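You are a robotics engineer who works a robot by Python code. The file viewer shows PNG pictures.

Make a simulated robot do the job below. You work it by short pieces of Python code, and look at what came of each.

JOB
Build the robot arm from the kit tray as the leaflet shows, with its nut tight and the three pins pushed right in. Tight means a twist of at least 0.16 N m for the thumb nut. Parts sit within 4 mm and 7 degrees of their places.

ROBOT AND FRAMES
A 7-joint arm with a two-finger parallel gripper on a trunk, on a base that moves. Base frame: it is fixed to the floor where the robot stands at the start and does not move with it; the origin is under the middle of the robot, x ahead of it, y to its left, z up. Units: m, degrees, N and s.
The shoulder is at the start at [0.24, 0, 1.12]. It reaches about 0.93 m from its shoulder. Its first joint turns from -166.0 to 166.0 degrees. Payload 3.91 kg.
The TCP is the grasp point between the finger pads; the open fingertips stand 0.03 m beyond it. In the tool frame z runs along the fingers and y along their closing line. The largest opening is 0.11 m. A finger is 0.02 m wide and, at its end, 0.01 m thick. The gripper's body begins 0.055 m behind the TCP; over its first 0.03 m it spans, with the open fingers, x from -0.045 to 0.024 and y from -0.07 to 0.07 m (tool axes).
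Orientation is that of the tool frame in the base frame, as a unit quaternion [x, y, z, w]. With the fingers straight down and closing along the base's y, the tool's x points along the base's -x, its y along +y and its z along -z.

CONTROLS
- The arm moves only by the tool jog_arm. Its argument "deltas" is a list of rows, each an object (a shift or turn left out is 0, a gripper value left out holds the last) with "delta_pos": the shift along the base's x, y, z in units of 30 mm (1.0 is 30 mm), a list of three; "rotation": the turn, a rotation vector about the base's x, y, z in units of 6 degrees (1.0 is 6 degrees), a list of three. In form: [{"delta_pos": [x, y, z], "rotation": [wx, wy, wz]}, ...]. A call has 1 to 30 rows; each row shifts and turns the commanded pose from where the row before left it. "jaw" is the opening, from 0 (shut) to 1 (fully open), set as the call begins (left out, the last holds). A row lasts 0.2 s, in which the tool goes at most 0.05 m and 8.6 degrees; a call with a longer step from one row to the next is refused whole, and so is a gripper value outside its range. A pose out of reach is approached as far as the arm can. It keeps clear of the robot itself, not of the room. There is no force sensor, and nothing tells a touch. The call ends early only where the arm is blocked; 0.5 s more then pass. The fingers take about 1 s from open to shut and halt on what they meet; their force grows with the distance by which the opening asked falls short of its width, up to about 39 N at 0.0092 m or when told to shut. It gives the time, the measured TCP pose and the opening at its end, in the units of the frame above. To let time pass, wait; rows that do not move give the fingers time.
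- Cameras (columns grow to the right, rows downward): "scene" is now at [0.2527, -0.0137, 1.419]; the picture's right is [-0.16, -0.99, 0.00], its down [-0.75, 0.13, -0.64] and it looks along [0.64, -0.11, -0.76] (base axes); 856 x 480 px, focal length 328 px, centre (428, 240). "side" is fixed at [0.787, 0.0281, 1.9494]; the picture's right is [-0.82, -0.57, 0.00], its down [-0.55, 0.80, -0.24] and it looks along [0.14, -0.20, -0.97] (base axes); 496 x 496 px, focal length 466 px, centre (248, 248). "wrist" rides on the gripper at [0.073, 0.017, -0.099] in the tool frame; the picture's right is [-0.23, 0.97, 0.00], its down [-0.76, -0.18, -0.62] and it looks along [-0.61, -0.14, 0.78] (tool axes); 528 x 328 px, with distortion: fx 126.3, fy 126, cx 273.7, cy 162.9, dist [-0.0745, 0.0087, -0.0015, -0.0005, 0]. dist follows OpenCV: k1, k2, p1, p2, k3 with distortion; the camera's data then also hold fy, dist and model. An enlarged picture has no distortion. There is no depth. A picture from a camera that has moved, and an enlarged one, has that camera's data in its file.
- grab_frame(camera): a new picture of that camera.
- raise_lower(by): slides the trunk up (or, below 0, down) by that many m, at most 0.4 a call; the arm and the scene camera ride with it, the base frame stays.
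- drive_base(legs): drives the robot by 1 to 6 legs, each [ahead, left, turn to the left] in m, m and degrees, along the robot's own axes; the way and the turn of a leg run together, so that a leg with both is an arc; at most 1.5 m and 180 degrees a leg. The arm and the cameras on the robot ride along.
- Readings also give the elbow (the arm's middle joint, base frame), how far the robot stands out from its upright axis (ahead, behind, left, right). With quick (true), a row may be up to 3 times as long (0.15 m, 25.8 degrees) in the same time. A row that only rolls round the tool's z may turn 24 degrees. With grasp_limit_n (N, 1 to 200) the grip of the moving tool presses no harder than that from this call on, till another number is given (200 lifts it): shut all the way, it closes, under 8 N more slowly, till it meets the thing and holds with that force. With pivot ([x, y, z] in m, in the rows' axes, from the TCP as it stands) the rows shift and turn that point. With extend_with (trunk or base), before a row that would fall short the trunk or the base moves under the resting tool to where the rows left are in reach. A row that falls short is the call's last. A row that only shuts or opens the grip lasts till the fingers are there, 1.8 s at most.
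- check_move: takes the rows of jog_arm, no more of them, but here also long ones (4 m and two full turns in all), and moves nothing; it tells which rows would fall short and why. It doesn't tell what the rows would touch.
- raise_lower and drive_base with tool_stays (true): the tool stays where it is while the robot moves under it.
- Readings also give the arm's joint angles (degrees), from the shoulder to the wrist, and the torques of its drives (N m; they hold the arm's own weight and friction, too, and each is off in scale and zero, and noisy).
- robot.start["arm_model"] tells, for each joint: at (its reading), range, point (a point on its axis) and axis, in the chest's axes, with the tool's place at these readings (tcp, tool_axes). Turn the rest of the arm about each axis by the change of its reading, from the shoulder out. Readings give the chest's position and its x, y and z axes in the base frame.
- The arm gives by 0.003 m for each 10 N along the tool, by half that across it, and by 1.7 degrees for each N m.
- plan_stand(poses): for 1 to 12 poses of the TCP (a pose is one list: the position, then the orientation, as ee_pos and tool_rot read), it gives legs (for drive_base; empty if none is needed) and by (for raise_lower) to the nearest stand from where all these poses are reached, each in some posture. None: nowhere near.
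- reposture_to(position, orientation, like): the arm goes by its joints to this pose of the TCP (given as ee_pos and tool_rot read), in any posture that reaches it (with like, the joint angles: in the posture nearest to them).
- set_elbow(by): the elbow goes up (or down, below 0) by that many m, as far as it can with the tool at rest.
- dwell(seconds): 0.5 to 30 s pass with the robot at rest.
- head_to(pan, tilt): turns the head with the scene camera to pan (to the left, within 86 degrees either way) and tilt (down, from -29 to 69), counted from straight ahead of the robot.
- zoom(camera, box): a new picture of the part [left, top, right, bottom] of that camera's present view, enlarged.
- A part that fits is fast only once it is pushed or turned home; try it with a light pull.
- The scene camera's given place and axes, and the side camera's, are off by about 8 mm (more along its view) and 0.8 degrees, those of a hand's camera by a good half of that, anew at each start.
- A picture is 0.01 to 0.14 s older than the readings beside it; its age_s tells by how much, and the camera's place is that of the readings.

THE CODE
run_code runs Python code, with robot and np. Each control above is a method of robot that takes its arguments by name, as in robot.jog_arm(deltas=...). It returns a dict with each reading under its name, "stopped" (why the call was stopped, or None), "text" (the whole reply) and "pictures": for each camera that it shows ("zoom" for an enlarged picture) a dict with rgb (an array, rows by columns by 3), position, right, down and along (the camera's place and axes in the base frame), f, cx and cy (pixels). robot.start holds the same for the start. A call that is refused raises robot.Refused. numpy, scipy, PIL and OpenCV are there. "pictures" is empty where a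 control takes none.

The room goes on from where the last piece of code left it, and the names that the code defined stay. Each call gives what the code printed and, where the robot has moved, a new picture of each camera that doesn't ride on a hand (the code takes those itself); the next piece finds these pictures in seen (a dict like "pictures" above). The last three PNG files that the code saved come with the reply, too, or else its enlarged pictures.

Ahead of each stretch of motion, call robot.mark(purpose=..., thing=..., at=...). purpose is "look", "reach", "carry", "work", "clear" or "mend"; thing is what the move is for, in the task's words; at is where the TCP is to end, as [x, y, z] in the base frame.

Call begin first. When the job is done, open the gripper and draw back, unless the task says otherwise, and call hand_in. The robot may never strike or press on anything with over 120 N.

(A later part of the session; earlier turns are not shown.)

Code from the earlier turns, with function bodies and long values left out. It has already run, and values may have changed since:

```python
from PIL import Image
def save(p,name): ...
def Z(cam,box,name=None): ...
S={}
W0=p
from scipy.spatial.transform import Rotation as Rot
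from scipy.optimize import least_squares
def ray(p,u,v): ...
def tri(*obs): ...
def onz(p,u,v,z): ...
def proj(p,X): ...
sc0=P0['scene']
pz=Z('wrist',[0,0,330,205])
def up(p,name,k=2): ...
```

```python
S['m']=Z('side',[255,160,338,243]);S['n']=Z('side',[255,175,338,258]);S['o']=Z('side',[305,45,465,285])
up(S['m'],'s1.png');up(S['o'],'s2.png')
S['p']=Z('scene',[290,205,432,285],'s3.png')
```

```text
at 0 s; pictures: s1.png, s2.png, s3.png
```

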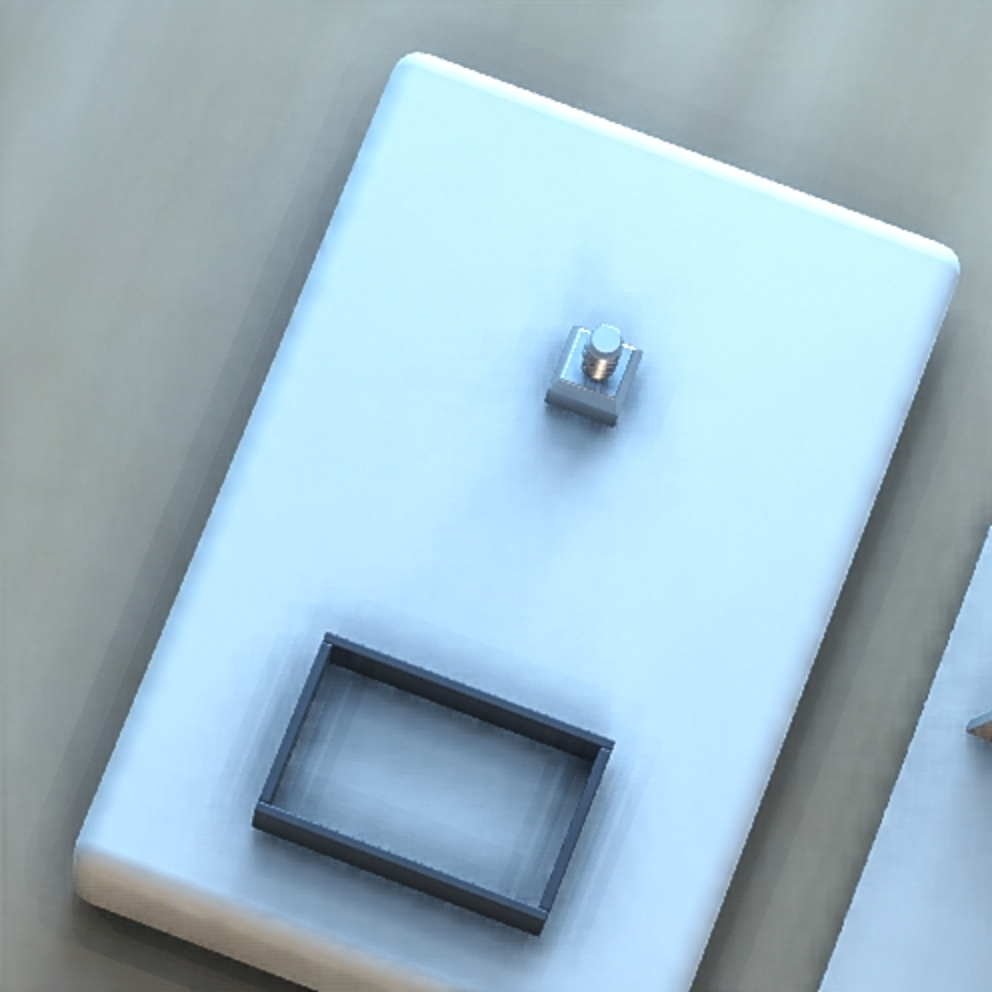

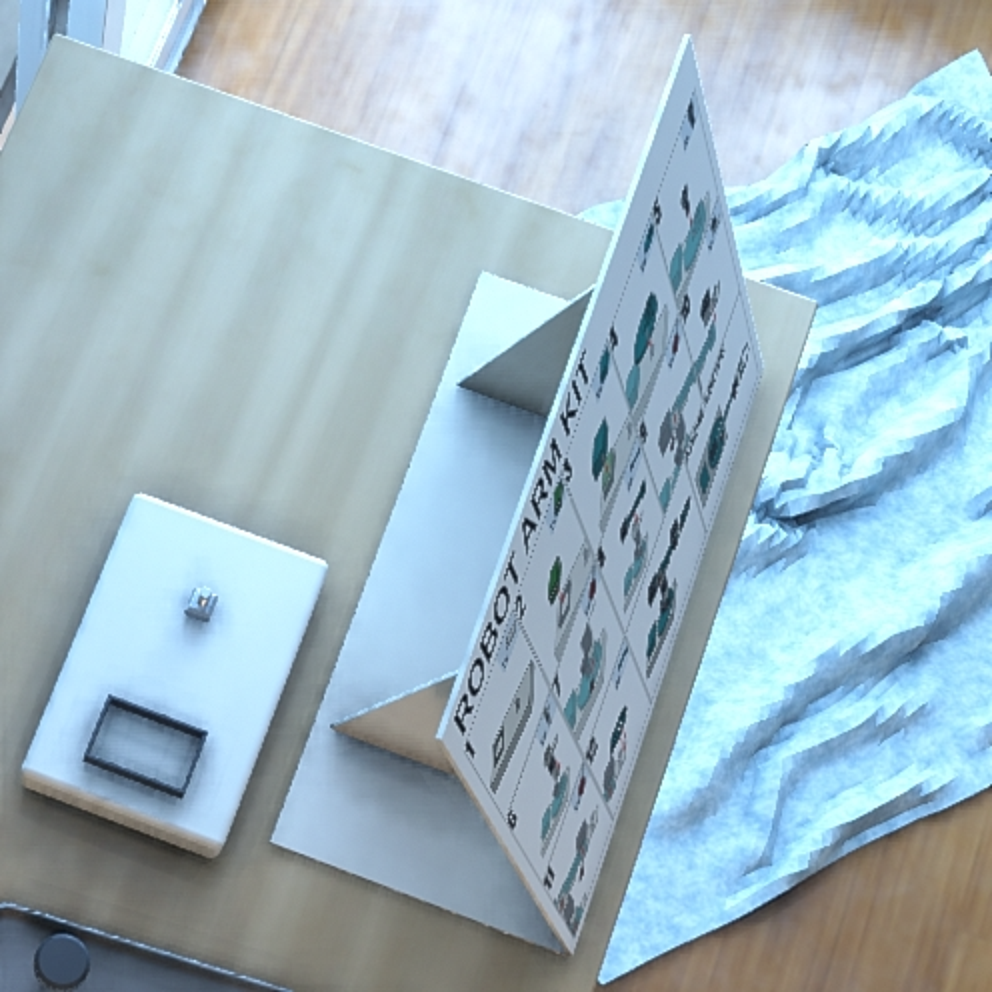

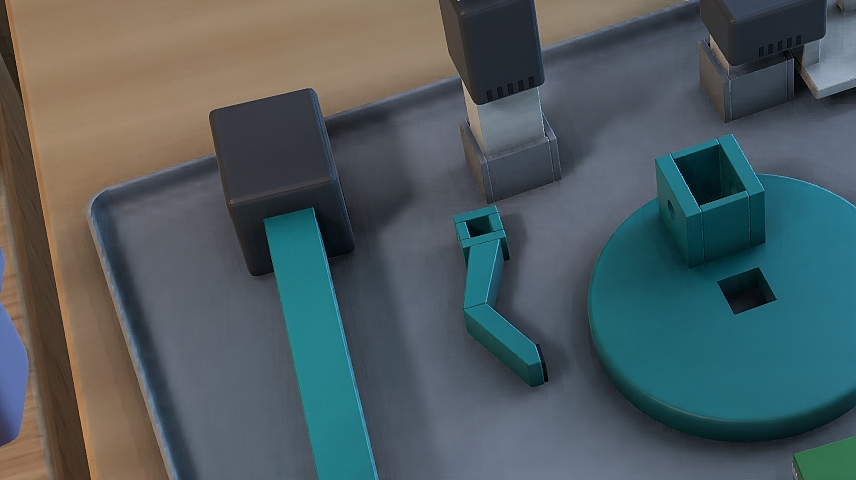

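```python
S['leaf']=Z('scene',[550,85,735,285])
OB=[]
def ob(n,*a):
    for k,u,v in a:
        if S[k]['rgb'].shape[1]==496: u/=2;v/=2
        OB.append((n,k,u,v))
def quad(n,k1,q1,k2,q2):
    for c,a,b in zip(['BL','BR','FR','FL'],q1,q2):
        if a and b: ob(n+c,(k1,*a),(k2,*b))
quad('cov','c',[(415,195),(561,134),(629,216),(482,283)],'h',[(408,470),(487,133),(719,198),(643,537)])
quad('covb','c',[(407,243),None,None,(472,328)],'h',[(379,486),None,None,(604,551)])
quad('bat','c',[(166,351),(309,309),(345,382),(196,431)],'l',[(581,662),(692,382),(862,458),(755,739)])
quad('dh','c',[(98,198),(136,184),(152,212),(113,226)],'l',[(150,463),(175,382),(255,409),(230,490)])
quad('ds','a',[(415,368),(492,344),(525,400),(446,427)],'i',[(555,403),(600,251),(750,301),(707,453)])
quad('sh','a',[None,(391,64),(423,114),None],'i',[None,(252,145),(413,196),None])
quad('fk','a',[(160,68),(261,40),(291,92),(186,121)],'i',[(108,593),(173,391),(338,444),(277,648)])
quad('wp','a',[None,(648,183),(703,259),(578,302)],'g',[None,(373,351),(606,424),(526,686)])
quad('fs','b',[(214,236),(307,212),(327,289),(229,317)],'k',[(227,683),(291,527),(440,594),(377,754)])
quad('bay','d',[(264,181),(347,160),(425,250),(338,271)],'m',[(255,809),(328,633),(614,743),(545,919)])
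ob('pin1',('b',267,355),('k',536,783));ob('pin2',('b',410,298),('k',602,533));ob('pin3',('b',547,244),('k',666,288))
ob('nut',('a',759,130),('g',552,183));ob('stud',('d',545,139),('m',607,338))
ob('lTL',('leaf',237,112),('o',447,741));ob('lTR',('leaf',629,20),('o',690,36));ob('lBL',('leaf',243,463),('o',573,953));ob('lBR',('leaf',585,338),('o',763,372))
ob('lpl',('d',400,437),('o',271,843));ob('tBR',('leaf',297,80),('o',57,35));ob('tFR',('leaf',641,341),('o',817,302))
names=sorted({o[0] for o in OB})
def corr(p,e):
    M=np.c_[p['right'],p['down'],p['along']]
    U,_,Vt=np.linalg.svd(M);M=U@Vt
    M2=M@Rot.from_rotvec(e[3:]).as_matrix()
    q=dict(p);q['position']=np.asarray(p['position'])+M@e[:3];q['right'],q['down'],q['along']=M2.T
    return q
isside=lambda k:S[k]['rgb'].shape[1]==496
X0=np.array([tri(*[(S[k],u,v) for n,k,u,v in OB if n==m])[0] for m in names])
groups=[[n for n in names if n[:-2]==g] for g in ['cov','covb','bat','dh','ds','sh','fk','wp','fs','bay']]+[['pin1','pin2','pin3'],['lTL','lTR'],['lBL','lBR'],['tBR','tFR']]
def res(x):
    e1,e2=x[:6],x[6:12];X=dict(zip(names,x[12:].reshape(-1,3)));r=[]
    C={k:corr(S[k],e2 if isside(k) else e1) for k in S}
    for n,k,u,v in OB: r+=list((proj(C[k],X[n])[0]-[u,v])/1.0)
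    for g in groups:
        for n in g[1:]: r.append((X[n][2]-X[g[0]][2])/0.0003)
    for c in['BL','FL']: r+=list((X['cov'+c]-X['covb'+c])[:2]/0.0003)
    for e in(e1,e2): r+=list(e[:3]/[0.008,0.008,0.012])+list(e[3:]/0.014)
    return np.array(r)
sol=least_squares(res,np.r_[np.zeros(12),X0.ravel()],loss='soft_l1')
x=sol.x;print(x[:3],np.degrees(x[3:6]),x[6:9],np.degrees(x[9:12]),np.sqrt(np.mean(res(x)**2)))
XP=dict(zip(names,x[12:].reshape(-1,3)));E_sc,E_sd=x[:6].copy(),x[6:12].copy()
for n in names: print(n,XP[n])
```

```text
[-0.004  -0.0001  0.0193] [-0.0625  0.4058 -0.8903] [ 0.0057 -0.0013 -0.0088] [ 0.5693  0.536  -0.1402] 0.5042117440251034
batBL [ 0.62   -0.0643  0.8525]
batBR [ 0.6304 -0.1208  0.8525]
batFL [ 0.5848 -0.0705  0.8524]
batFR [ 0.5959 -0.1274  0.8526]
bayBL [ 0.9037 -0.2932  0.8656]
bayBR [ 0.9124 -0.3333  0.8656]
bayFL [ 0.8424 -0.307   0.8657]
bayFR [ 0.8507 -0.3471  0.8655]
covBL [ 0.6743 -0.1725  0.8577]
covBR [ 0.6966 -0.2386  0.8577]
covFL [ 0.6294 -0.1878  0.8576]
covFR [ 0.6518 -0.2534  0.8577]
covbBL [ 0.6743 -0.1725  0.8259]
covbFL [ 0.6296 -0.1878  0.8259]
dhBL [ 0.7075 -0.0492  0.837 ]
dhBR [ 0.7122 -0.0652  0.837 ]
dhFL [ 0.692  -0.0536  0.8371]
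dhFR [ 0.6965 -0.0698  0.8371]
dsBL [ 0.7439 -0.0319  0.867 ]
dsBR [ 0.7522 -0.0608  0.8669]
dsFL [ 0.7147 -0.0404  0.8671]
dsFR [ 0.7234 -0.0692  0.867 ]
fkBL [0.7927 0.0429 0.9756]
fkBR [0.8027 0.009  0.9755]
fkFL [0.7642 0.0345 0.9758]
fkFR [0.7744 0.0004 0.9756]
fsBL [0.6181 0.0934 0.8607]
fsBR [0.623  0.0641 0.8607]
fsFL [0.5883 0.0883 0.8607]
fsFR [0.5938 0.0583 0.8607]
lBL [ 0.5983 -0.3669  0.8284]
lBR [ 0.6888 -0.7728  0.8284]
lTL [ 0.7414 -0.3335  1.0864]
lTR [ 0.8353 -0.7383  1.0864]
lpl [ 0.7839 -0.3228  0.8256]
nut [ 0.8449 -0.1812  0.8746]
pin1 [0.5648 0.0747 0.8758]
pin2 [0.5777 0.0319 0.8758]
pin3 [ 0.5906 -0.0109  0.8757]
shBR [ 0.8161 -0.0346  0.9492]
shFR [ 0.7875 -0.0433  0.9492]
stud [ 0.8988 -0.4154  0.8785]
tBR [ 1.209  -0.7249  0.8194]
tFR [ 0.6839 -0.8416  0.8194]
wpBR [ 0.8576 -0.139   0.8394]
wpFL [ 0.7944 -0.1002  0.8394]
wpFR [ 0.8105 -0.1533  0.8394]
at 0 s; pictures: 031_zoom.png
```

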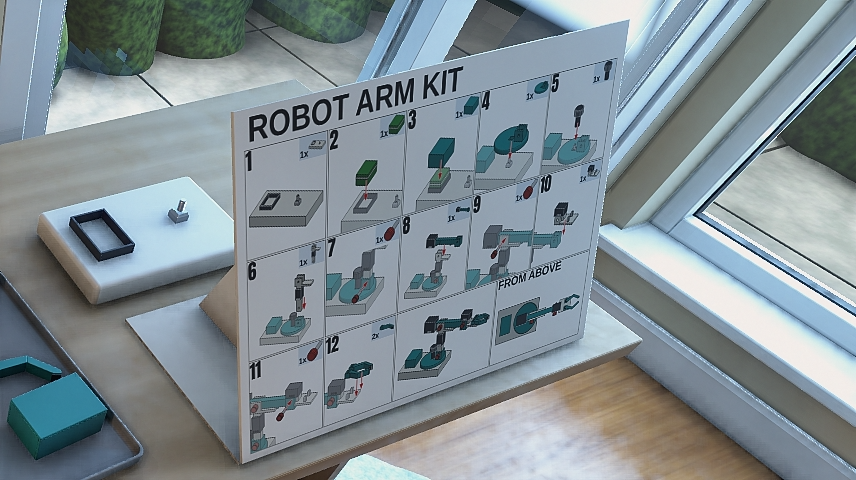

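```python
AM=robot.start['arm_model']
Q0=np.array(AM['at']);JP=np.array(AM['point']);JA=np.array(AM['axis']);JA/=np.linalg.norm(JA,axis=1)[:,None];JR=np.array(AM['range'])
def ortho(M):
    U,_,Vt=np.linalg.svd(M);return U@Vt
T0R=ortho(np.array(AM['tool_axes']).T);T0p=np.array(AM['tcp'])
def fk(q):
    R=np.eye(3);t=np.zeros(3);pts=[];ax=[]
    for i in range(7):
        pts.append(R@JP[i]+t);ax.append(R@JA[i])
        Ri=Rot.from_rotvec(JA[i]*np.radians(q[i]-Q0[i])).as_matrix()
        t=t+R@(JP[i]-Ri@JP[i]);R=R@Ri
    return R@T0p+t,R@T0R,np.array(pts),np.array(ax)
def Rz(a): return Rot.from_euler('z',a,degrees=True).as_matrix()
def Rax(v,a): return Rot.from_rotvec(np.asarray(v,float)/np.linalg.norm(v)*np.radians(a)).as_matrix()
RD=np.diag([-1.,1,-1])
def down(psi): return Rz(psi)@RD
def ik(p,R,q0,chest,w=0.002):
    cp,cR=chest;pl=cR.T@(p-cp);Rl=cR.T@R
    def f(q):
        a,b,_,_=fk(q);return np.r_[(a-pl)*10,Rot.from_matrix(b@Rl.T).as_rotvec()*2,w*np.radians(q-q0)]
    s=least_squares(f,np.clip(q0,JR[:,0]+1,JR[:,1]-1),bounds=(JR[:,0],JR[:,1]),max_nfev=60)
    pts=fk(s.x)[2]@cR.T+cp
    return s.x,np.linalg.norm(f(s.x)[:6]),pts
KO=XP['stud'].copy();KO[2]=0;KA=12.5
nn=Rz(KA)@[1,0,0];uu=Rz(KA)@[0,-1,0];zz=np.array([0,0,1.])
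def K(u,n,z): return KO+u*uu+n*nn+z*zz
def toK(p): return np.array([(p-KO)@uu,(p-KO)@nn,p[2]])
for n in['pin1','pin2','pin3','lTL','lBL','lTR','tFR','tBR','lpl','nut','bayBL','bayFR']:print(n,toK(XP[n]))
print(fk(np.zeros(7))[:3])
cs=corr(S['o'],E_sd);print('strut tips',toK(onz(cs,330/2,725/2,0.8256)),toK(onz(cs,458/2,384/2,0.8256)))
cl=corr(S['leaf'],E_sc);print('strut tip scene',toK(onz(cl,201,303,0.8256)))
c0=corr(sc0,E_sc);print('table FL',toK(onz(c0,324,379,0.82)))
print(robot.plan_stand(poses=[list(K(0.22,0,1.05))+list(Rot.from_matrix(down(-77)).as_quat()),list(K(-0.55,-0.05,0.87))+list(Rot.from_matrix(down(12)).as_quat())])['text'])
```

```text
pin1 [-0.5508 -0.2201  0.8758]
pin2 [-0.5062 -0.2167  0.8758]
pin3 [-0.4616 -0.2134  0.8757]
lTL [-0.114  -0.136   1.0864]
lBL [-0.1124 -0.2829  0.8284]
lTR [ 0.3015 -0.1319  1.0864]
tFR [ 0.3695 -0.3021  0.8194]
tBR [0.3693 0.2358 0.8194]
lpl [-0.1153 -0.0922  0.8256]
nut [-0.2403 -0.0019  0.8746]
bayBL [-0.1183  0.0312  0.8656]
bayFR [-0.0771 -0.0322  0.8655]
(array([ 0.0998, -0.0001, -0.9251]), array([[-1.    ,  0.    ,  0.    ],
       [ 0.    ,  1.    , -0.0002],
       [-0.    , -0.0002, -1.    ]]), array([[ 0.1   ,  0.    ,  0.1   ],
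       [ 0.1   ,  0.    ,  0.    ],
       [ 0.1   ,  0.    , -0.108 ],
       [ 0.1353,  0.    , -0.36  ],
       [ 0.1   , -0.    , -0.4753],
       [ 0.0999, -0.0001, -0.7201],
       [ 0.0999, -0.0001, -0.7901]]))
strut tips [-0.0306 -0.1006  0.8256] [ 0.2196 -0.1008  0.8256]
strut tip scene [-0.0287 -0.1004  0.8256]
table FL [-0.6221 -0.3023  0.82  ]
legs: [[0.3, -0.3, 0.0]]
by: 0.0
at 0 s; pictures: scene, side
```

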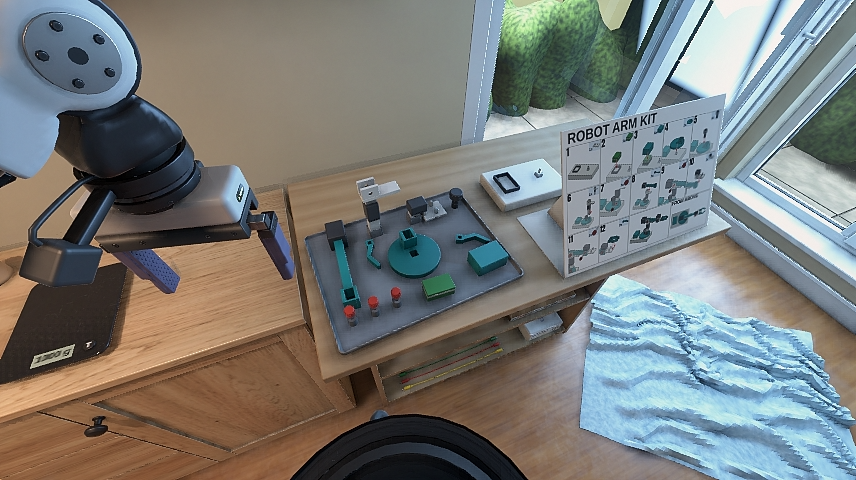

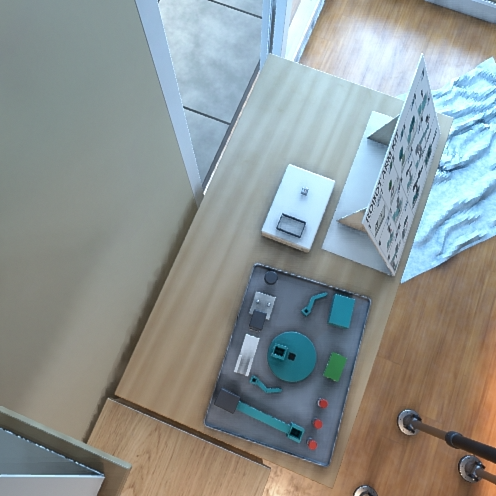

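```python
# analytic S-R-S postures
L1=np.hypot(0.36,0.0353);
def postures(p,R,chest,sw=np.arange(-180,180,10)):
    cp,cR=chest;pl=cR.T@(p-cp);Rl=cR.T@R
    Sx=np.array([0.1,0,0]);W=pl-0.2050*Rl[:,2];d=W-Sx;D=np.linalg.norm(d);out=[]
    c=D/2/L1
    if c>=1: return out
    off=np.arctan2(0.0353,0.36)
    bend=2*np.arccos(c)
    # elbow offset sign found from the model
    e=d/D;upv=zz-e*(e@zz);upv/=np.linalg.norm(upv);lf=np.cross(upv,e)
    for s in sw:
        rdir=np.cos(np.radians(s))*upv+np.sin(np.radians(s))*lf
        El=Sx+d/2+rdir*L1*np.sqrt(1-c*c)
        out.append((s,El))
    return out
def ik_el(p,R,chest,El,q0):
    cp,cR=chest;pl=cR.T@(p-cp);Rl=cR.T@R
    def f(q):
        a,b,pts,_=fk(q);return np.r_[(a-pl)*10,Rot.from_matrix(b@Rl.T).as_rotvec()*2,(pts[3]-El)*3]
    s=least_squares(f,q0,max_nfev=60);q=(s.x+180)%360-180
    return q,np.linalg.norm(s.fun)
print(JA[3],fk(np.zeros(7))[3])
def chest_at(u,n,hd=KA,z=1.12):
    c=K(u,n,z);return c+Rz(hd)@[0.14,0,0],Rz(hd)
ch=chest_at(-0.34,-0.675)
def toolR(zdir,xdir):
    z=np.asarray(zdir,float);z/=np.linalg.norm(z);x=xdir-z*(z@xdir);x/=np.linalg.norm(x);return np.c_[x,np.cross(z,x),z]
def report(name,p,R,ch,sws=(-60,-30,0,30,60,90,120)):
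    print(name)
    for s,El in postures(p,R,ch,sws):
        q,e=ik_el(p,R,ch,El,Q0.copy())
        m=np.minimum(q-JR[:,0],JR[:,1]-q)
        print('   sw',s,np.round(q),'err %.3f'%e,'margin %.0f (j%d)'%(m.min(),m.argmin()+1),'elbowK',toK(ch[1]@El+ch[0]).round(2))
for az in(-40,0,30):
    h=Rz(az)@nn;zd=h*np.cos(np.radians(15))-zz*np.sin(np.radians(15))
    R=toolR(zd,zz);report('pin az %d'%az,K(-0.506,-0.217,0.868)-0.024*R[:,2],R,ch,(0,30,60,90))
report('finger',K(0.222,0,1.04),down(-77),ch,(0,45,90))
```

```text
[ 0.5291  0.2352 -0.8153] [[ 0.      0.     -1.    ]
 [ 0.     -1.      0.    ]
 [-0.0001 -0.     -1.    ]
 [ 0.0001 -1.      0.0001]
 [ 0.     -0.0001 -1.    ]
 [ 0.0001 -1.      0.0002]
 [ 0.     -0.0002 -1.    ]]
pin az -40
   sw 0 [ -81.  123.  180.  130.  -61.   72. -174.] err 0.000 margin -33 (j3) elbowK [-0.66 -0.39  1.29]
   sw 30 [-112.  117.  152.  130.  -38.   51.  166.] err 0.000 margin -5 (j3) elbowK [-0.66 -0.54  1.25]
   sw 60 [-134.  100.  132.  130.    0.   42.  130.] err 0.000 margin 15 (j3) elbowK [-0.62 -0.66  1.16]
   sw 90 [-150.   77.  119.  130.   38.   51.   94.] err 0.000 margin 14 (j1) elbowK [-0.54 -0.72  1.02]
pin az 0
   sw 0 [ -91.  116.  180.  150.  -98.   77. -145.] err 0.000 margin -33 (j3) elbowK [-0.68 -0.44  1.24]
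   sw 30 [-122.  110.  160.  150.  -91.   48. -142.] err 0.000 margin -13 (j3) elbowK [-0.64 -0.61  1.22]
   sw 60 [-149.   97.  145.  150.  -79.   19. -147.] err 0.000 margin -3 (j4) elbowK [-0.55 -0.73  1.13]
   sw 90 [-171.   79.  138.  150.   68.   11.   72.] err 0.000 margin -7 (j1) elbowK [-0.42 -0.78  1.02]
pin az 30
   sw 0 [ -64.   97.  180.  159. -138.  125. -142.] err 0.000 margin -33 (j3) elbowK [-0.67 -0.28  1.13]
   sw 30 [ -94.   95.  171.  159. -123.  103. -121.] err 0.000 margin -24 (j3) elbowK [-0.7  -0.46  1.11]
   sw 60 [-123.   88.  165.  159. -118.   77. -107.] err 0.000 margin -18 (j3) elbowK [-0.65 -0.62  1.08]
   sw 90 [-151.   80.  162.  159. -119.   51.  -91.] err 0.000 margin -15 (j3) elbowK [-0.52 -0.74  1.02]
finger
   sw 0 [  52.  110.  180.   19.    0.   90. -143.] err 0.000 margin -33 (j3) elbowK [-0.06 -0.22  1.21]
   sw 45 [  45.  107.  133.   19.   44.   93. -150.] err 0.000 margin 14 (j3) elbowK [-0.07 -0.2   1.2 ]
   sw 90 [  42.  100.   88.   19.   88.  100. -153.] err 0.000 margin 15 (j6) elbowK [-0.07 -0.2   1.18]
at 0 s; pictures: none, as the robot has not moved
```

```python
LOG=[]
def show(r):
    print({k:(np.round(r[k],4).tolist() if not isinstance(r[k],str) and r[k] is not None else r[k]) for k in['stopped','clock','ee_pos','tool_rot','width','joint angles','joint torques','elbow','chest position','robot x, y, heading'] if k in r})
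robot.mark(purpose='reach',thing='battery',at=[0.565,0.031,1.129])
r=robot.drive_base(legs=[[0.069,-0.136,0]]);show(r);LAST=r
print(r['text'])
```

```text
{'stopped': None, 'clock': 2.0, 'ee_pos': [0.5625, 0.0315, 1.1287], 'tool_rot': [-0.001, 1.0, 0.0, 0.0], 'width': 0.1099, 'joint angles': [-99.2, 100.2, 55.9, 129.1, 59.2, 108.4, 141.9], 'joint torques': [0.85, 13.9, -7.55, -2.99, -0.04, -0.11, -0.08], 'elbow': [0.2798, 0.2136, 1.2034], 'chest position': [0.2075, -0.1375, 1.1198], 'robot x, y, heading': [0.0684, -0.135, 0.2]}
clock: 2.0
ee_pos: [0.5625, 0.0315, 1.1287]
tool_rot: [-0.001, 1.0, 0.0, 0.0]
width: 0.1099
joint angles: [-99.2, 100.2, 55.9, 129.1, 59.2, 108.4, 141.9]
joint torques: [0.85, 13.9, -7.55, -2.99, -0.04, -0.11, -0.08]
elbow: [0.2798, 0.2136, 1.2034]
trunk travel left (down, up): [-0.635, 0.048]
robot x, y, heading: [0.0684, -0.135, 0.2]
stands out: [0.547, 0.34, 0.425, 0.34]
chest position: [0.2075, -0.1375, 1.1198]
chest axes: [[1.0, 0.0016, -0.0001], [-0.0016, 1.0, 0.0002], [0.0001, -0.0002, 1.0]]
head pan, tilt: [-9.4, 49.9]
at 2 s; pictures: scene, side
```

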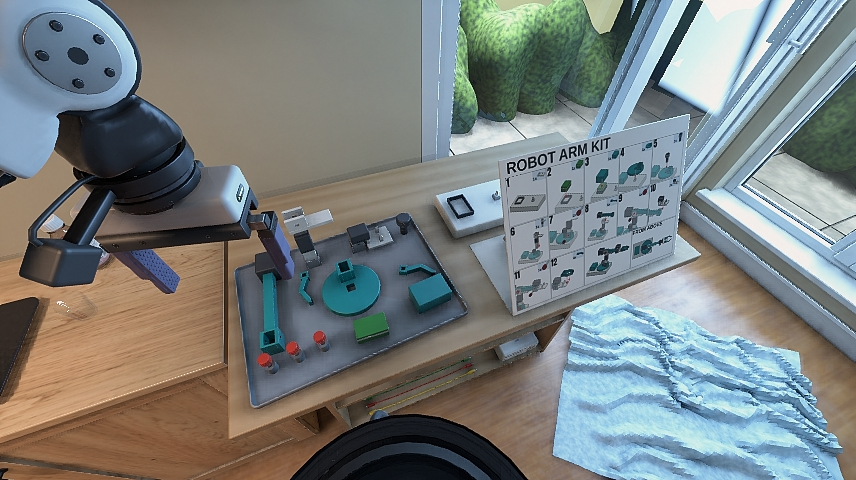

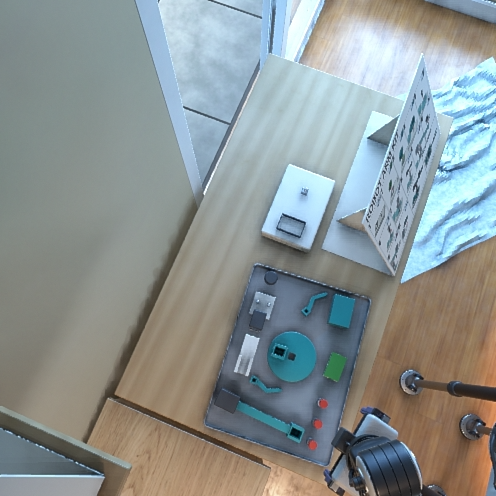

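```python
def cd(p): return {k:v for k,v in p.items() if k!='rgb'}
print(cd(seen['scene']));
w=robot.grab_frame(camera='wrist')['pictures']['wrist'];print(cd(w));print(cd(W0))
print(LAST['ee_pos'],LAST['tool_rot'],LAST['joint angles'],LAST['chest position'])
S['a1']=Z('scene',[275,195,417,275]);S['b1']=Z('scene',[240,305,382,385]);S['c1']=Z('scene',[315,260,457,345]);S['d1']=Z('scene',[395,165,537,245],'s1.png');S['p1']=Z('scene',[235,245,377,325])
S['w1']=Z('wrist',[165,125,297,207],'s2.png')
S['sg1']=Z('side',[325,400,421,496]);up(S['sg1'],'s3.png')
```

```text
{'position': array([ 0.3207, -0.151 ,  1.419 ]), 'right': array([-0.1625, -0.9867, -0.0002]), 'down': array([-0.7546,  0.1244, -0.6443]), 'along': array([ 0.6357, -0.1046, -0.7648]), 'f': 328.4, 'cx': 428.0, 'cy': 240.0, 'age_s': 0.045}
{'position': array([0.4907, 0.0481, 1.2284]), 'right': array([0.225 , 0.9743, 0.0012]), 'down': array([ 0.7621, -0.1768,  0.6228]), 'along': array([ 0.6071, -0.1392, -0.7824]), 'f': 126.3, 'cx': 273.7, 'cy': 162.9, 'fy': 126.0, 'dist': array([-0.0745,  0.0087, -0.0015, -0.0005,  0.    ]), 'model': 'radial', 'age_s': 0.018}
{'position': array([0.4225, 0.1847, 1.2285]), 'right': array([ 0.2265,  0.9741, -0.0007]), 'down': array([ 0.7624, -0.1769,  0.6225]), 'along': array([ 0.6061, -0.1415, -0.7827]), 'f': 126.3, 'cx': 273.7, 'cy': 162.9, 'fy': 126.0, 'dist': array([-0.0745,  0.0087, -0.0015, -0.0005,  0.    ]), 'model': 'radial', 'age_s': 0.026}
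[0.5625, 0.0315, 1.1287] [-0.001, 1.0, 0.0, 0.0] [-99.2, 100.2, 55.9, 129.1, 59.2, 108.4, 141.9] [0.2075, -0.1375, 1.1198]
at 2 s; pictures: s1.png, s2.png, s3.png
```

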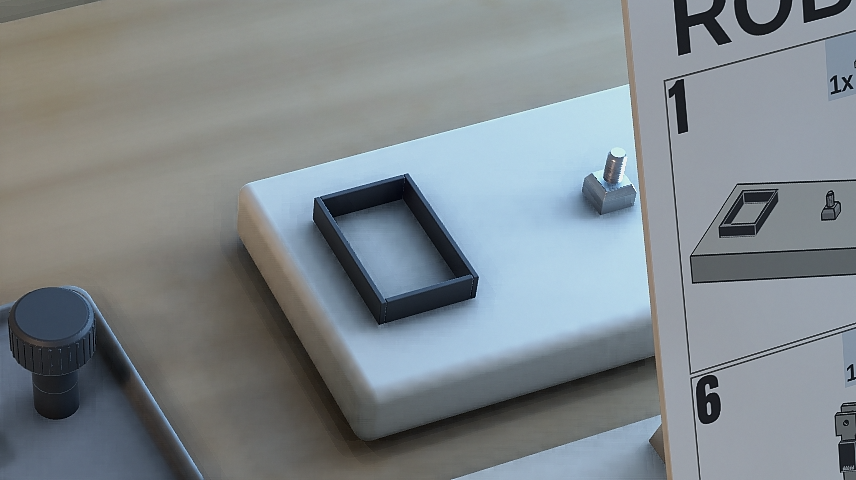

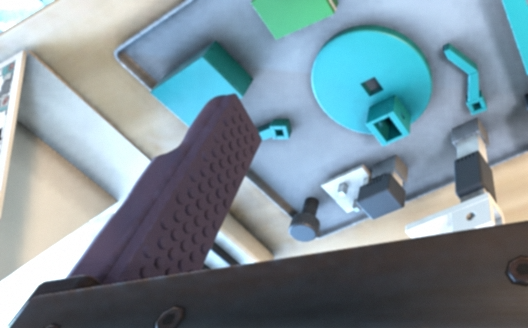

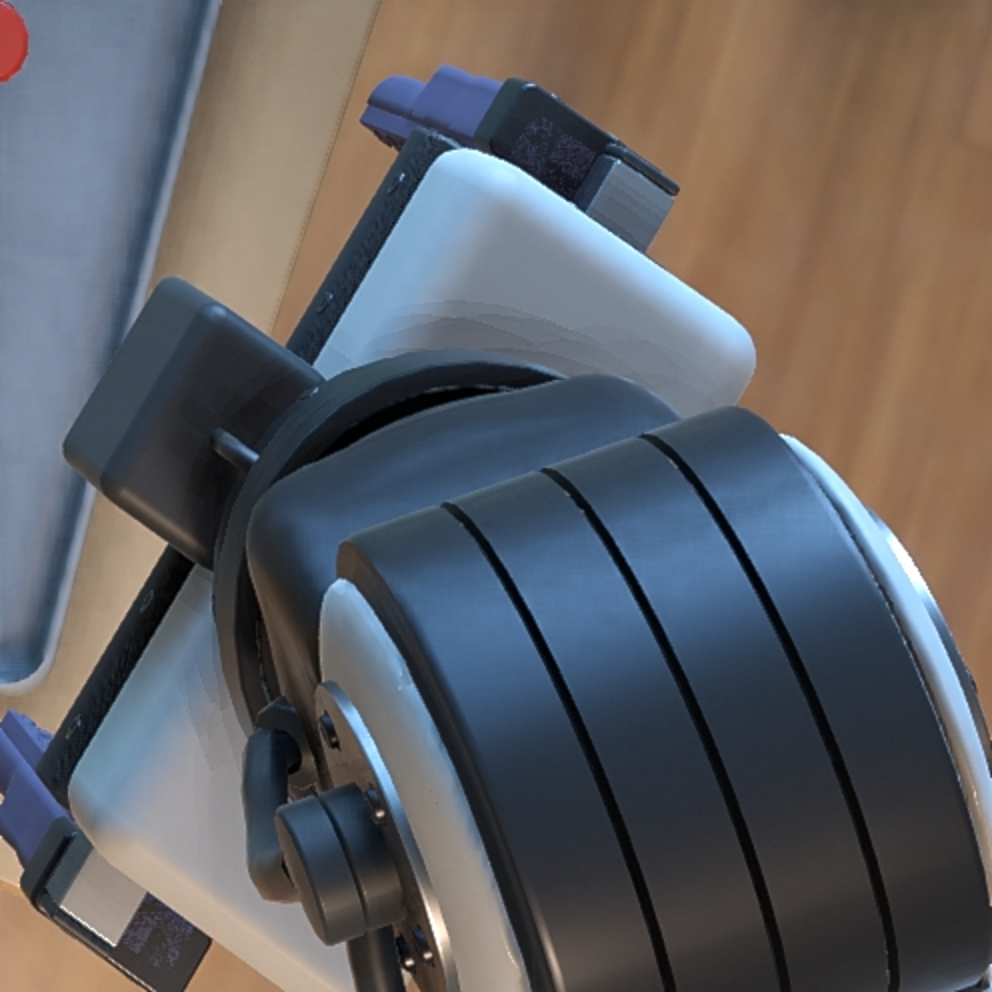

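```python
save(S['a1'],'s1.png');save(S['c1'],'s2.png');save(S['p1'],'s3.png')
C={k:corr(S[k],E_sd if isside(k) else E_sc) for k in 'abcdefghijklmnop'}
def T(a,b):
    (k1,u1,v1),(k2,u2,v2)=a,b
    return tri((C[k1],u1,v1),(C[k2],u2/2,v2/2))[0]
def loc(p,o,yaw): return Rz(-yaw)@(p-o)
def onvert(p,u,v,xy):
    o,d=ray(p,u,v);t=((np.array(xy[:2])-o[:2])@d[:2])/(d[:2]@d[:2]);return o+t*d
def onplane(p,u,v,p0,n):
    o,d=ray(p,u,v);return o+d*((p0-o)@n)/(d@n)
ang=lambda v:np.degrees(np.arctan2(v[1],v[0]))
# disc
o=np.mean([XP['dh'+c] for c in['BL','BR','FR','FL']],0);y=ang(XP['dsBL']+XP['dsBR']-XP['dsFL']-XP['dsFR']);print('disc',o,y)
for c in['BL','BR','FR','FL']:print(loc(XP['ds'+c],o,y),loc(XP['dh'+c],o,y))
for uv in[(604,285),(728,328),(699,418),(578,376)]:print(' in',loc(onz(C['i'],uv[0]/2,uv[1]/2,0.867),o,y))
print(' rim',loc(onz(C['l'],495/2,450/2,0.834),o,y),'hole',loc(onplane(C['a'],432,419,XP['dsBL'],Rz(y)@[0,1,0]),o,y))
# post
y=ang(XP['shBR']+XP['shFR']-XP['fkBL']-XP['fkFL']);o=(XP['fkBL']+XP['fkFL']+XP['fkBR']+XP['fkFR'])/4;o[2]=0.825;print('post',o,y);ny=Rz(y)@[0,1,0]
for n in['fkBL','fkBR','fkFR','fkFL','shBR','shFR']:print(n,loc(XP[n],o,y))
for uv in[(203,401),(307,435)]:print(' cheek in',loc(onz(C['i'],uv[0]/2,uv[1]/2,0.9756),o,y))
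for nm,uv in dict(hole=(245,140),holeT=(244,129),plateB=(203,198),shB=(424,130)).items():print(nm,loc(onplane(C['a'],*uv,XP['fkFL'],ny),o,y))
for yy in(0.008,0.013):
  for nm,uv in dict(shaftL=(243,362),shaftR=(304,345),servoBL=(235,316),servoBR=(304,292),servoTL=(217,224),servoTR=(292,198),holdT=(249,377),holdB=(249,414)).items():print(yy,nm,loc(onplane(C['a'],*uv,o-yy*ny,ny),o,y))
```

```text
disc [ 0.7021 -0.0595  0.8371] 16.18212729016097
[0.0479 0.0148 0.03  ] [ 0.0081  0.0083 -0.    ]
[ 0.0478 -0.0153  0.0299] [ 0.0081 -0.0084 -0.    ]
[ 0.0178 -0.0153  0.0299] [-0.0082 -0.0084  0.    ]
[0.0174 0.0148 0.03  ] [-0.008   0.0084 -0.    ]
 in [ 0.0454 -0.0094  0.0299]
 in [ 0.0203 -0.0092  0.0299]
 in [0.0206 0.0086 0.0299]
 in [0.045  0.0084 0.0299]
 rim [-0.0558 -0.0158 -0.0031] hole [0.0337 0.0148 0.0168]
post [0.7835 0.0217 0.825 ] -73.2533317734175
fkBL [-0.0176  0.0149  0.1506]
fkBR [0.0177 0.0148 0.1505]
fkFR [ 0.0178 -0.0149  0.1506]
fkFL [-0.0178 -0.0148  0.1508]
shBR [0.0633 0.015  0.1242]
shFR [ 0.0634 -0.0149  0.1242]
 cheek in [0.0175 0.0094 0.1506]
 cheek in [ 0.0176 -0.0093  0.1506]
hole [ 0.     -0.0148  0.1362]
holeT [ 0.0003 -0.0148  0.1409]
plateB [-0.0173 -0.0148  0.1167]
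shB [ 0.0634 -0.0148  0.117 ]
0.008 shaftL [-0.0123 -0.008   0.0243]
0.008 shaftR [ 0.0119 -0.008   0.0226]
0.008 servoBL [-0.0122 -0.008   0.0495]
0.008 servoBR [ 0.0147 -0.008   0.0504]
0.008 servoTL [-0.0127 -0.008   0.0966]
0.008 servoTR [ 0.015  -0.008   0.0979]
0.008 holdT [-0.0111 -0.008   0.0151]
0.008 holdB [-0.0136 -0.008  -0.0054]
0.013 shaftL [-0.0134 -0.013   0.0299]
0.013 shaftR [ 0.0106 -0.013   0.0282]
0.013 servoBL [-0.0133 -0.013   0.0549]
0.013 servoBR [ 0.0134 -0.013   0.0557]
0.013 servoTL [-0.0138 -0.013   0.1014]
0.013 servoTR [ 0.0137 -0.013   0.1027]
0.013 holdT [-0.0121 -0.013   0.0208]
0.013 holdB [-0.0146 -0.013   0.0005]
at 2 s; pictures: s1.png, s2.png, s3.png
```

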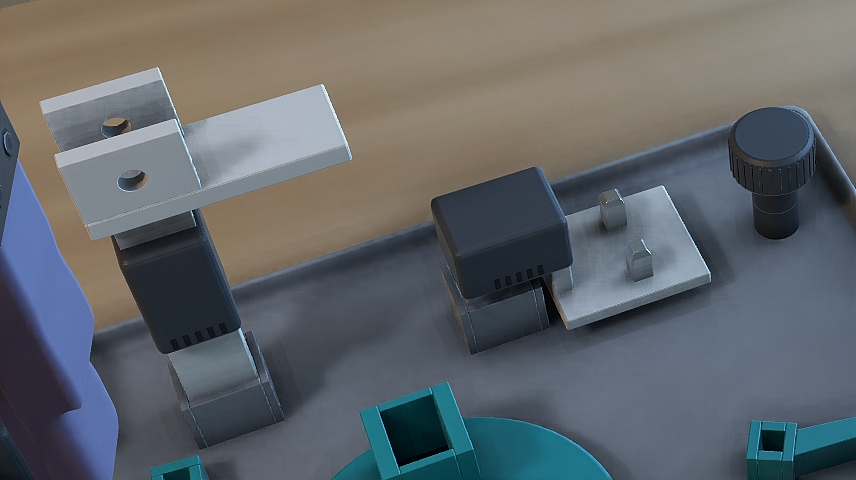

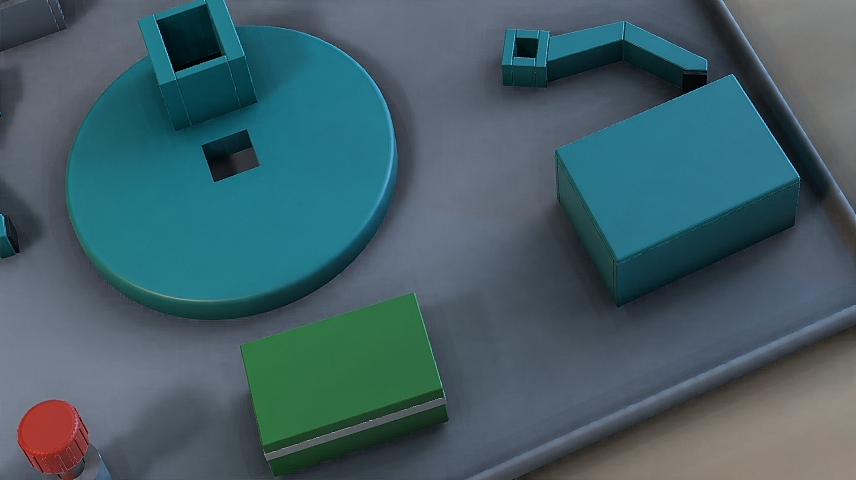

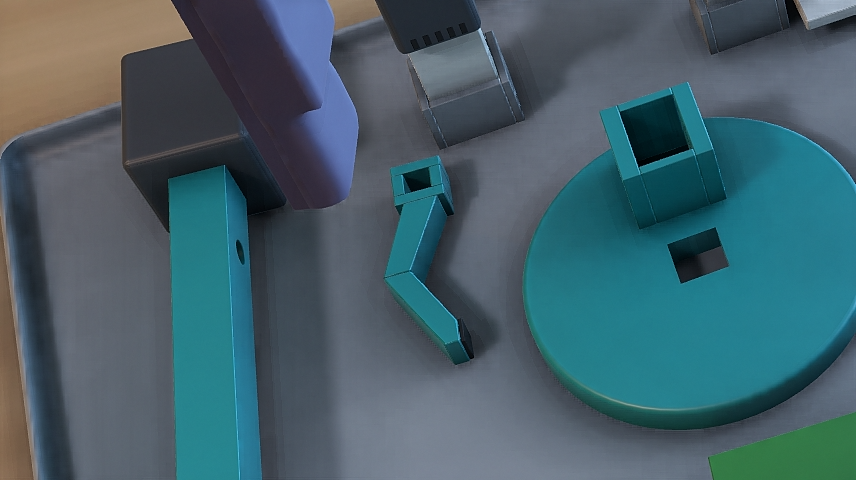

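```python
# kit fingers
f1=[T(('p',453,217),('i',296,716)),T(('p',495,206),('i',329,638)),T(('p',504,236),('i',404,671)),T(('p',461,247),('i',372,750))]
print(np.array(f1));o=np.mean(f1,0);y=ang(f1[2]+f1[3]-f1[0]-f1[1]);print('fA',o,y);z=o[2]
for uv in[(296,716),(329,638),(404,671),(372,750),(338,665),(376,683),(358,724),(320,706),(401,685),(379,738),(506,799),(491,844),(641,794),(682,810),(674,832)]:print(uv,loc(onz(C['i'],uv[0]/2,uv[1]/2,z),o,y))
print('elbow',T(('p',464,309),('i',491,844)),T(('p',487,304),('i',506,799)))
f2=[T(('c',349,103),('h',135,280)),T(('c',386,104),('h',191,338)),T(('c',386,134),('h',134,395)),T(('c',347,133),('h',77,338))]
print(np.array(f2))
f2=[T(('c',349,103),('h',77,338)),T(('c',386,104),('h',135,280)),T(('c',386,134),('h',191,338)),T(('c',347,133),('h',134,395))]
print(np.array(f2));o=np.mean(f2,0);y=ang(f2[1]+f2[2]-f2[0]-f2[3]);print('fB',o,y);z=o[2]
for uv in[(147,285),(186,325),(211,162),(238,194),(373,112),(391,130),(358,157)]:print(uv,loc(onz(C['h'],uv[0]/2,uv[1]/2,z),o,y))
# forearm
o=np.mean([XP['fs'+c] for c in['BL','BR','FR','FL']],0);bz=T(('p',314,208),('j',411,318));bz2=T(('p',264,219),('j',372,408));print(bz,bz2);y=ang(o-(bz+bz2)/2);print('fore',o,y)
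for c in['BL','BR','FR','FL']:print(loc(XP['fs'+c],o,y))
print(loc(bz,o,y),loc(bz2,o,y))
for a,b in[(('p',210,109),('j',109,350)),(('p',313,88),('j',194,162)),(('p',333,179),('j',423,269)),(('p',229,205),('j',339,459))]:print('servo',loc(T(a,b),o,y))
ny=Rz(y)@[0,1,0];print('hole',loc(onplane(C['j'],543/2,377/2,bz,ny),o,y))
cp=corr(S['p1'],E_sc);print('hole',loc(onplane(cp,240,251,bz,ny),o,y),loc(onplane(cp,247,199,bz,ny),o,y))
print('sock bottom',loc(onvert(C['b'],341,343,XP['fsFR']),o,y))
# wrist part
y=ang(XP['wpFR']-XP['wpFL']);o=(XP['wpBR']+XP['wpFR'])/2;print('wr',o,y)
for n in['wpBR','wpFR','wpFL']:print(loc(XP[n],o,y))
for a,b in[(('a',460,182),('g',289,765)),(('a',553,156),('g',352,566)),(('a',586,203),('g',502,613)),(('a',491,233),('g',441,802)),(('a',608,186),('g',391,465)),(('a',639,230),('g',524,508))]:print('servo/pegs',loc(T(a,b),o,y))
ny=Rz(y)@[0,1,0]
for yy in(0.008,0.014):
  for nm,uv in dict(servoBL=(492,277),servoBR=(584,247),shaftL=(490,287),holdTL=(487,291),holdBL=(488,333),holdBR=(553,310),linkR=(580,270)).items():print(yy,nm,loc(onplane(C['a'],*uv,o-yy*ny,ny),o,y))
print('nut',[onvert(C['a'],*uv,XP['nut'])[2] for uv in[(757,160),(753,190),(751,218)]])
print('pin',[onvert(C['b'],*uv,XP['pin2'])[2] for uv in[(415,325),(421,351),(426,379)]])
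print('boss',[onvert(C['d'],*uv,XP['stud'])[2] for uv in[(537,167),(531,186)]],'bay bottom',onvert(C['d'],334,294,XP['bayFL']))
```

```text
[[0.7511 0.0441 0.8385]
 [0.7541 0.0285 0.8387]
 [0.7387 0.0256 0.8392]
 [0.7355 0.0413 0.8395]]
fA [0.7449 0.0349 0.839 ] -169.6631359198907
(296, 716) [-0.0078 -0.0076  0.    ]
(329, 638) [-0.0079  0.0083  0.    ]
(404, 671) [0.0078 0.0086 0.    ]
(372, 750) [ 0.0081 -0.0073  0.    ]
(338, 665) [-0.0043  0.0044  0.    ]
(376, 683) [0.0038 0.0044 0.    ]
(358, 724) [ 0.0037 -0.004   0.    ]
(320, 706) [-0.0044 -0.004   0.    ]
(401, 685) [0.0084 0.006  0.    ]
(379, 738) [ 0.0085 -0.0048  0.    ]
(506, 799) [ 0.0354 -0.0051  0.    ]
(491, 844) [ 0.036  -0.0138  0.    ]
(641, 794) [0.0587 0.0064 0.    ]
(682, 810) [0.0671 0.007  0.    ]
(674, 832) [0.0673 0.0026 0.    ]
elbow [0.7069 0.0421 0.8391] [0.7091 0.0338 0.8377]
[[ 0.7388 -0.1686  0.8426]
 [ 0.7232 -0.1711  0.8573]
 [ 0.7243 -0.166   0.8363]
 [ 0.7406 -0.163   0.8198]]
[[ 0.7411 -0.1611  0.8392]
 [ 0.7379 -0.177   0.8397]
 [ 0.7223 -0.1736  0.8387]
 [ 0.7256 -0.1575  0.8383]]
fB [ 0.7317 -0.1673  0.839 ] -101.46911694379428
(147, 285) [0.0095 0.0056 0.    ]
(186, 325) [ 0.0094 -0.0054  0.    ]
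(211, 162) [0.0367 0.0139 0.    ]
(238, 194) [0.036  0.0056 0.    ]
(373, 112) [ 0.0677 -0.0018  0.    ]
(391, 130) [ 0.0677 -0.0069  0.    ]
(358, 157) [ 0.0589 -0.006   0.    ]
[0.7468 0.092  0.8569] [0.7437 0.1094 0.8575]
fore [0.6058 0.076  0.8607] -169.98158999732175
[-0.0151 -0.015   0.    ]
[-0.0149  0.0148  0.    ]
[ 0.0149  0.0153 -0.    ]
[ 0.0151 -0.0151 -0.    ]
[-0.1416  0.0088 -0.0038] [-0.1416 -0.0088 -0.0032]
servo [-0.1906 -0.0189  0.008 ]
servo [-0.1906  0.0183  0.007 ]
servo [-0.1435  0.0181  0.0069]
servo [-0.1436 -0.0189  0.0061]
hole [-0.1141  0.0088 -0.0164]
hole [-0.1153  0.0088 -0.0158] [-0.1441  0.0088 -0.0264]
sock bottom [ 0.015   0.0149 -0.0345]
wr [ 0.834  -0.1462  0.8394] -73.13054100473992
[-0.      0.0246 -0.    ]
[ 0.     -0.0246  0.    ]
[-0.0555 -0.0246 -0.    ]
servo/pegs [-0.0879  0.0151  0.0433]
servo/pegs [-0.0481  0.0151  0.0414]
servo/pegs [-0.0482 -0.0151  0.0424]
servo/pegs [-0.0868 -0.0144  0.0419]
servo/pegs [-0.0237  0.0141  0.0167]
servo/pegs [-0.0238 -0.0136  0.0165]
0.008 servoBL [-0.0853 -0.008   0.0114]
0.008 servoBR [-0.0454 -0.008   0.0111]
0.008 shaftL [-0.0863 -0.008   0.0062]
0.008 holdTL [-0.0876 -0.008   0.0046]
0.008 holdBL [-0.0879 -0.008  -0.0197]
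0.008 holdBR [-0.059  -0.008  -0.0192]
0.008 linkR [-0.047  -0.008  -0.0012]
0.014 servoBL [-0.0878 -0.014   0.0181]
0.014 servoBR [-0.0484 -0.014   0.0178]
0.014 shaftL [-0.0888 -0.014   0.013 ]
0.014 holdTL [-0.0901 -0.014   0.0113]
0.014 holdBL [-0.0903 -0.014  -0.0126]
0.014 holdBR [-0.0618 -0.014  -0.0122]
0.014 linkR [-0.05   -0.014   0.0056]
nut [np.float64(0.8583381430425553), np.float64(0.8415905481163442), np.float64(0.8255694155700684)]
pin [np.float64(0.859403099456996), np.float64(0.8427440427891821), np.float64(0.8242541740542043)]
boss [np.float64(0.8635527313132306), np.float64(0.8531551572801691)] bay bottom [ 0.8421 -0.3075  0.8536]
at 2 s; pictures: none, as the robot has not moved
```

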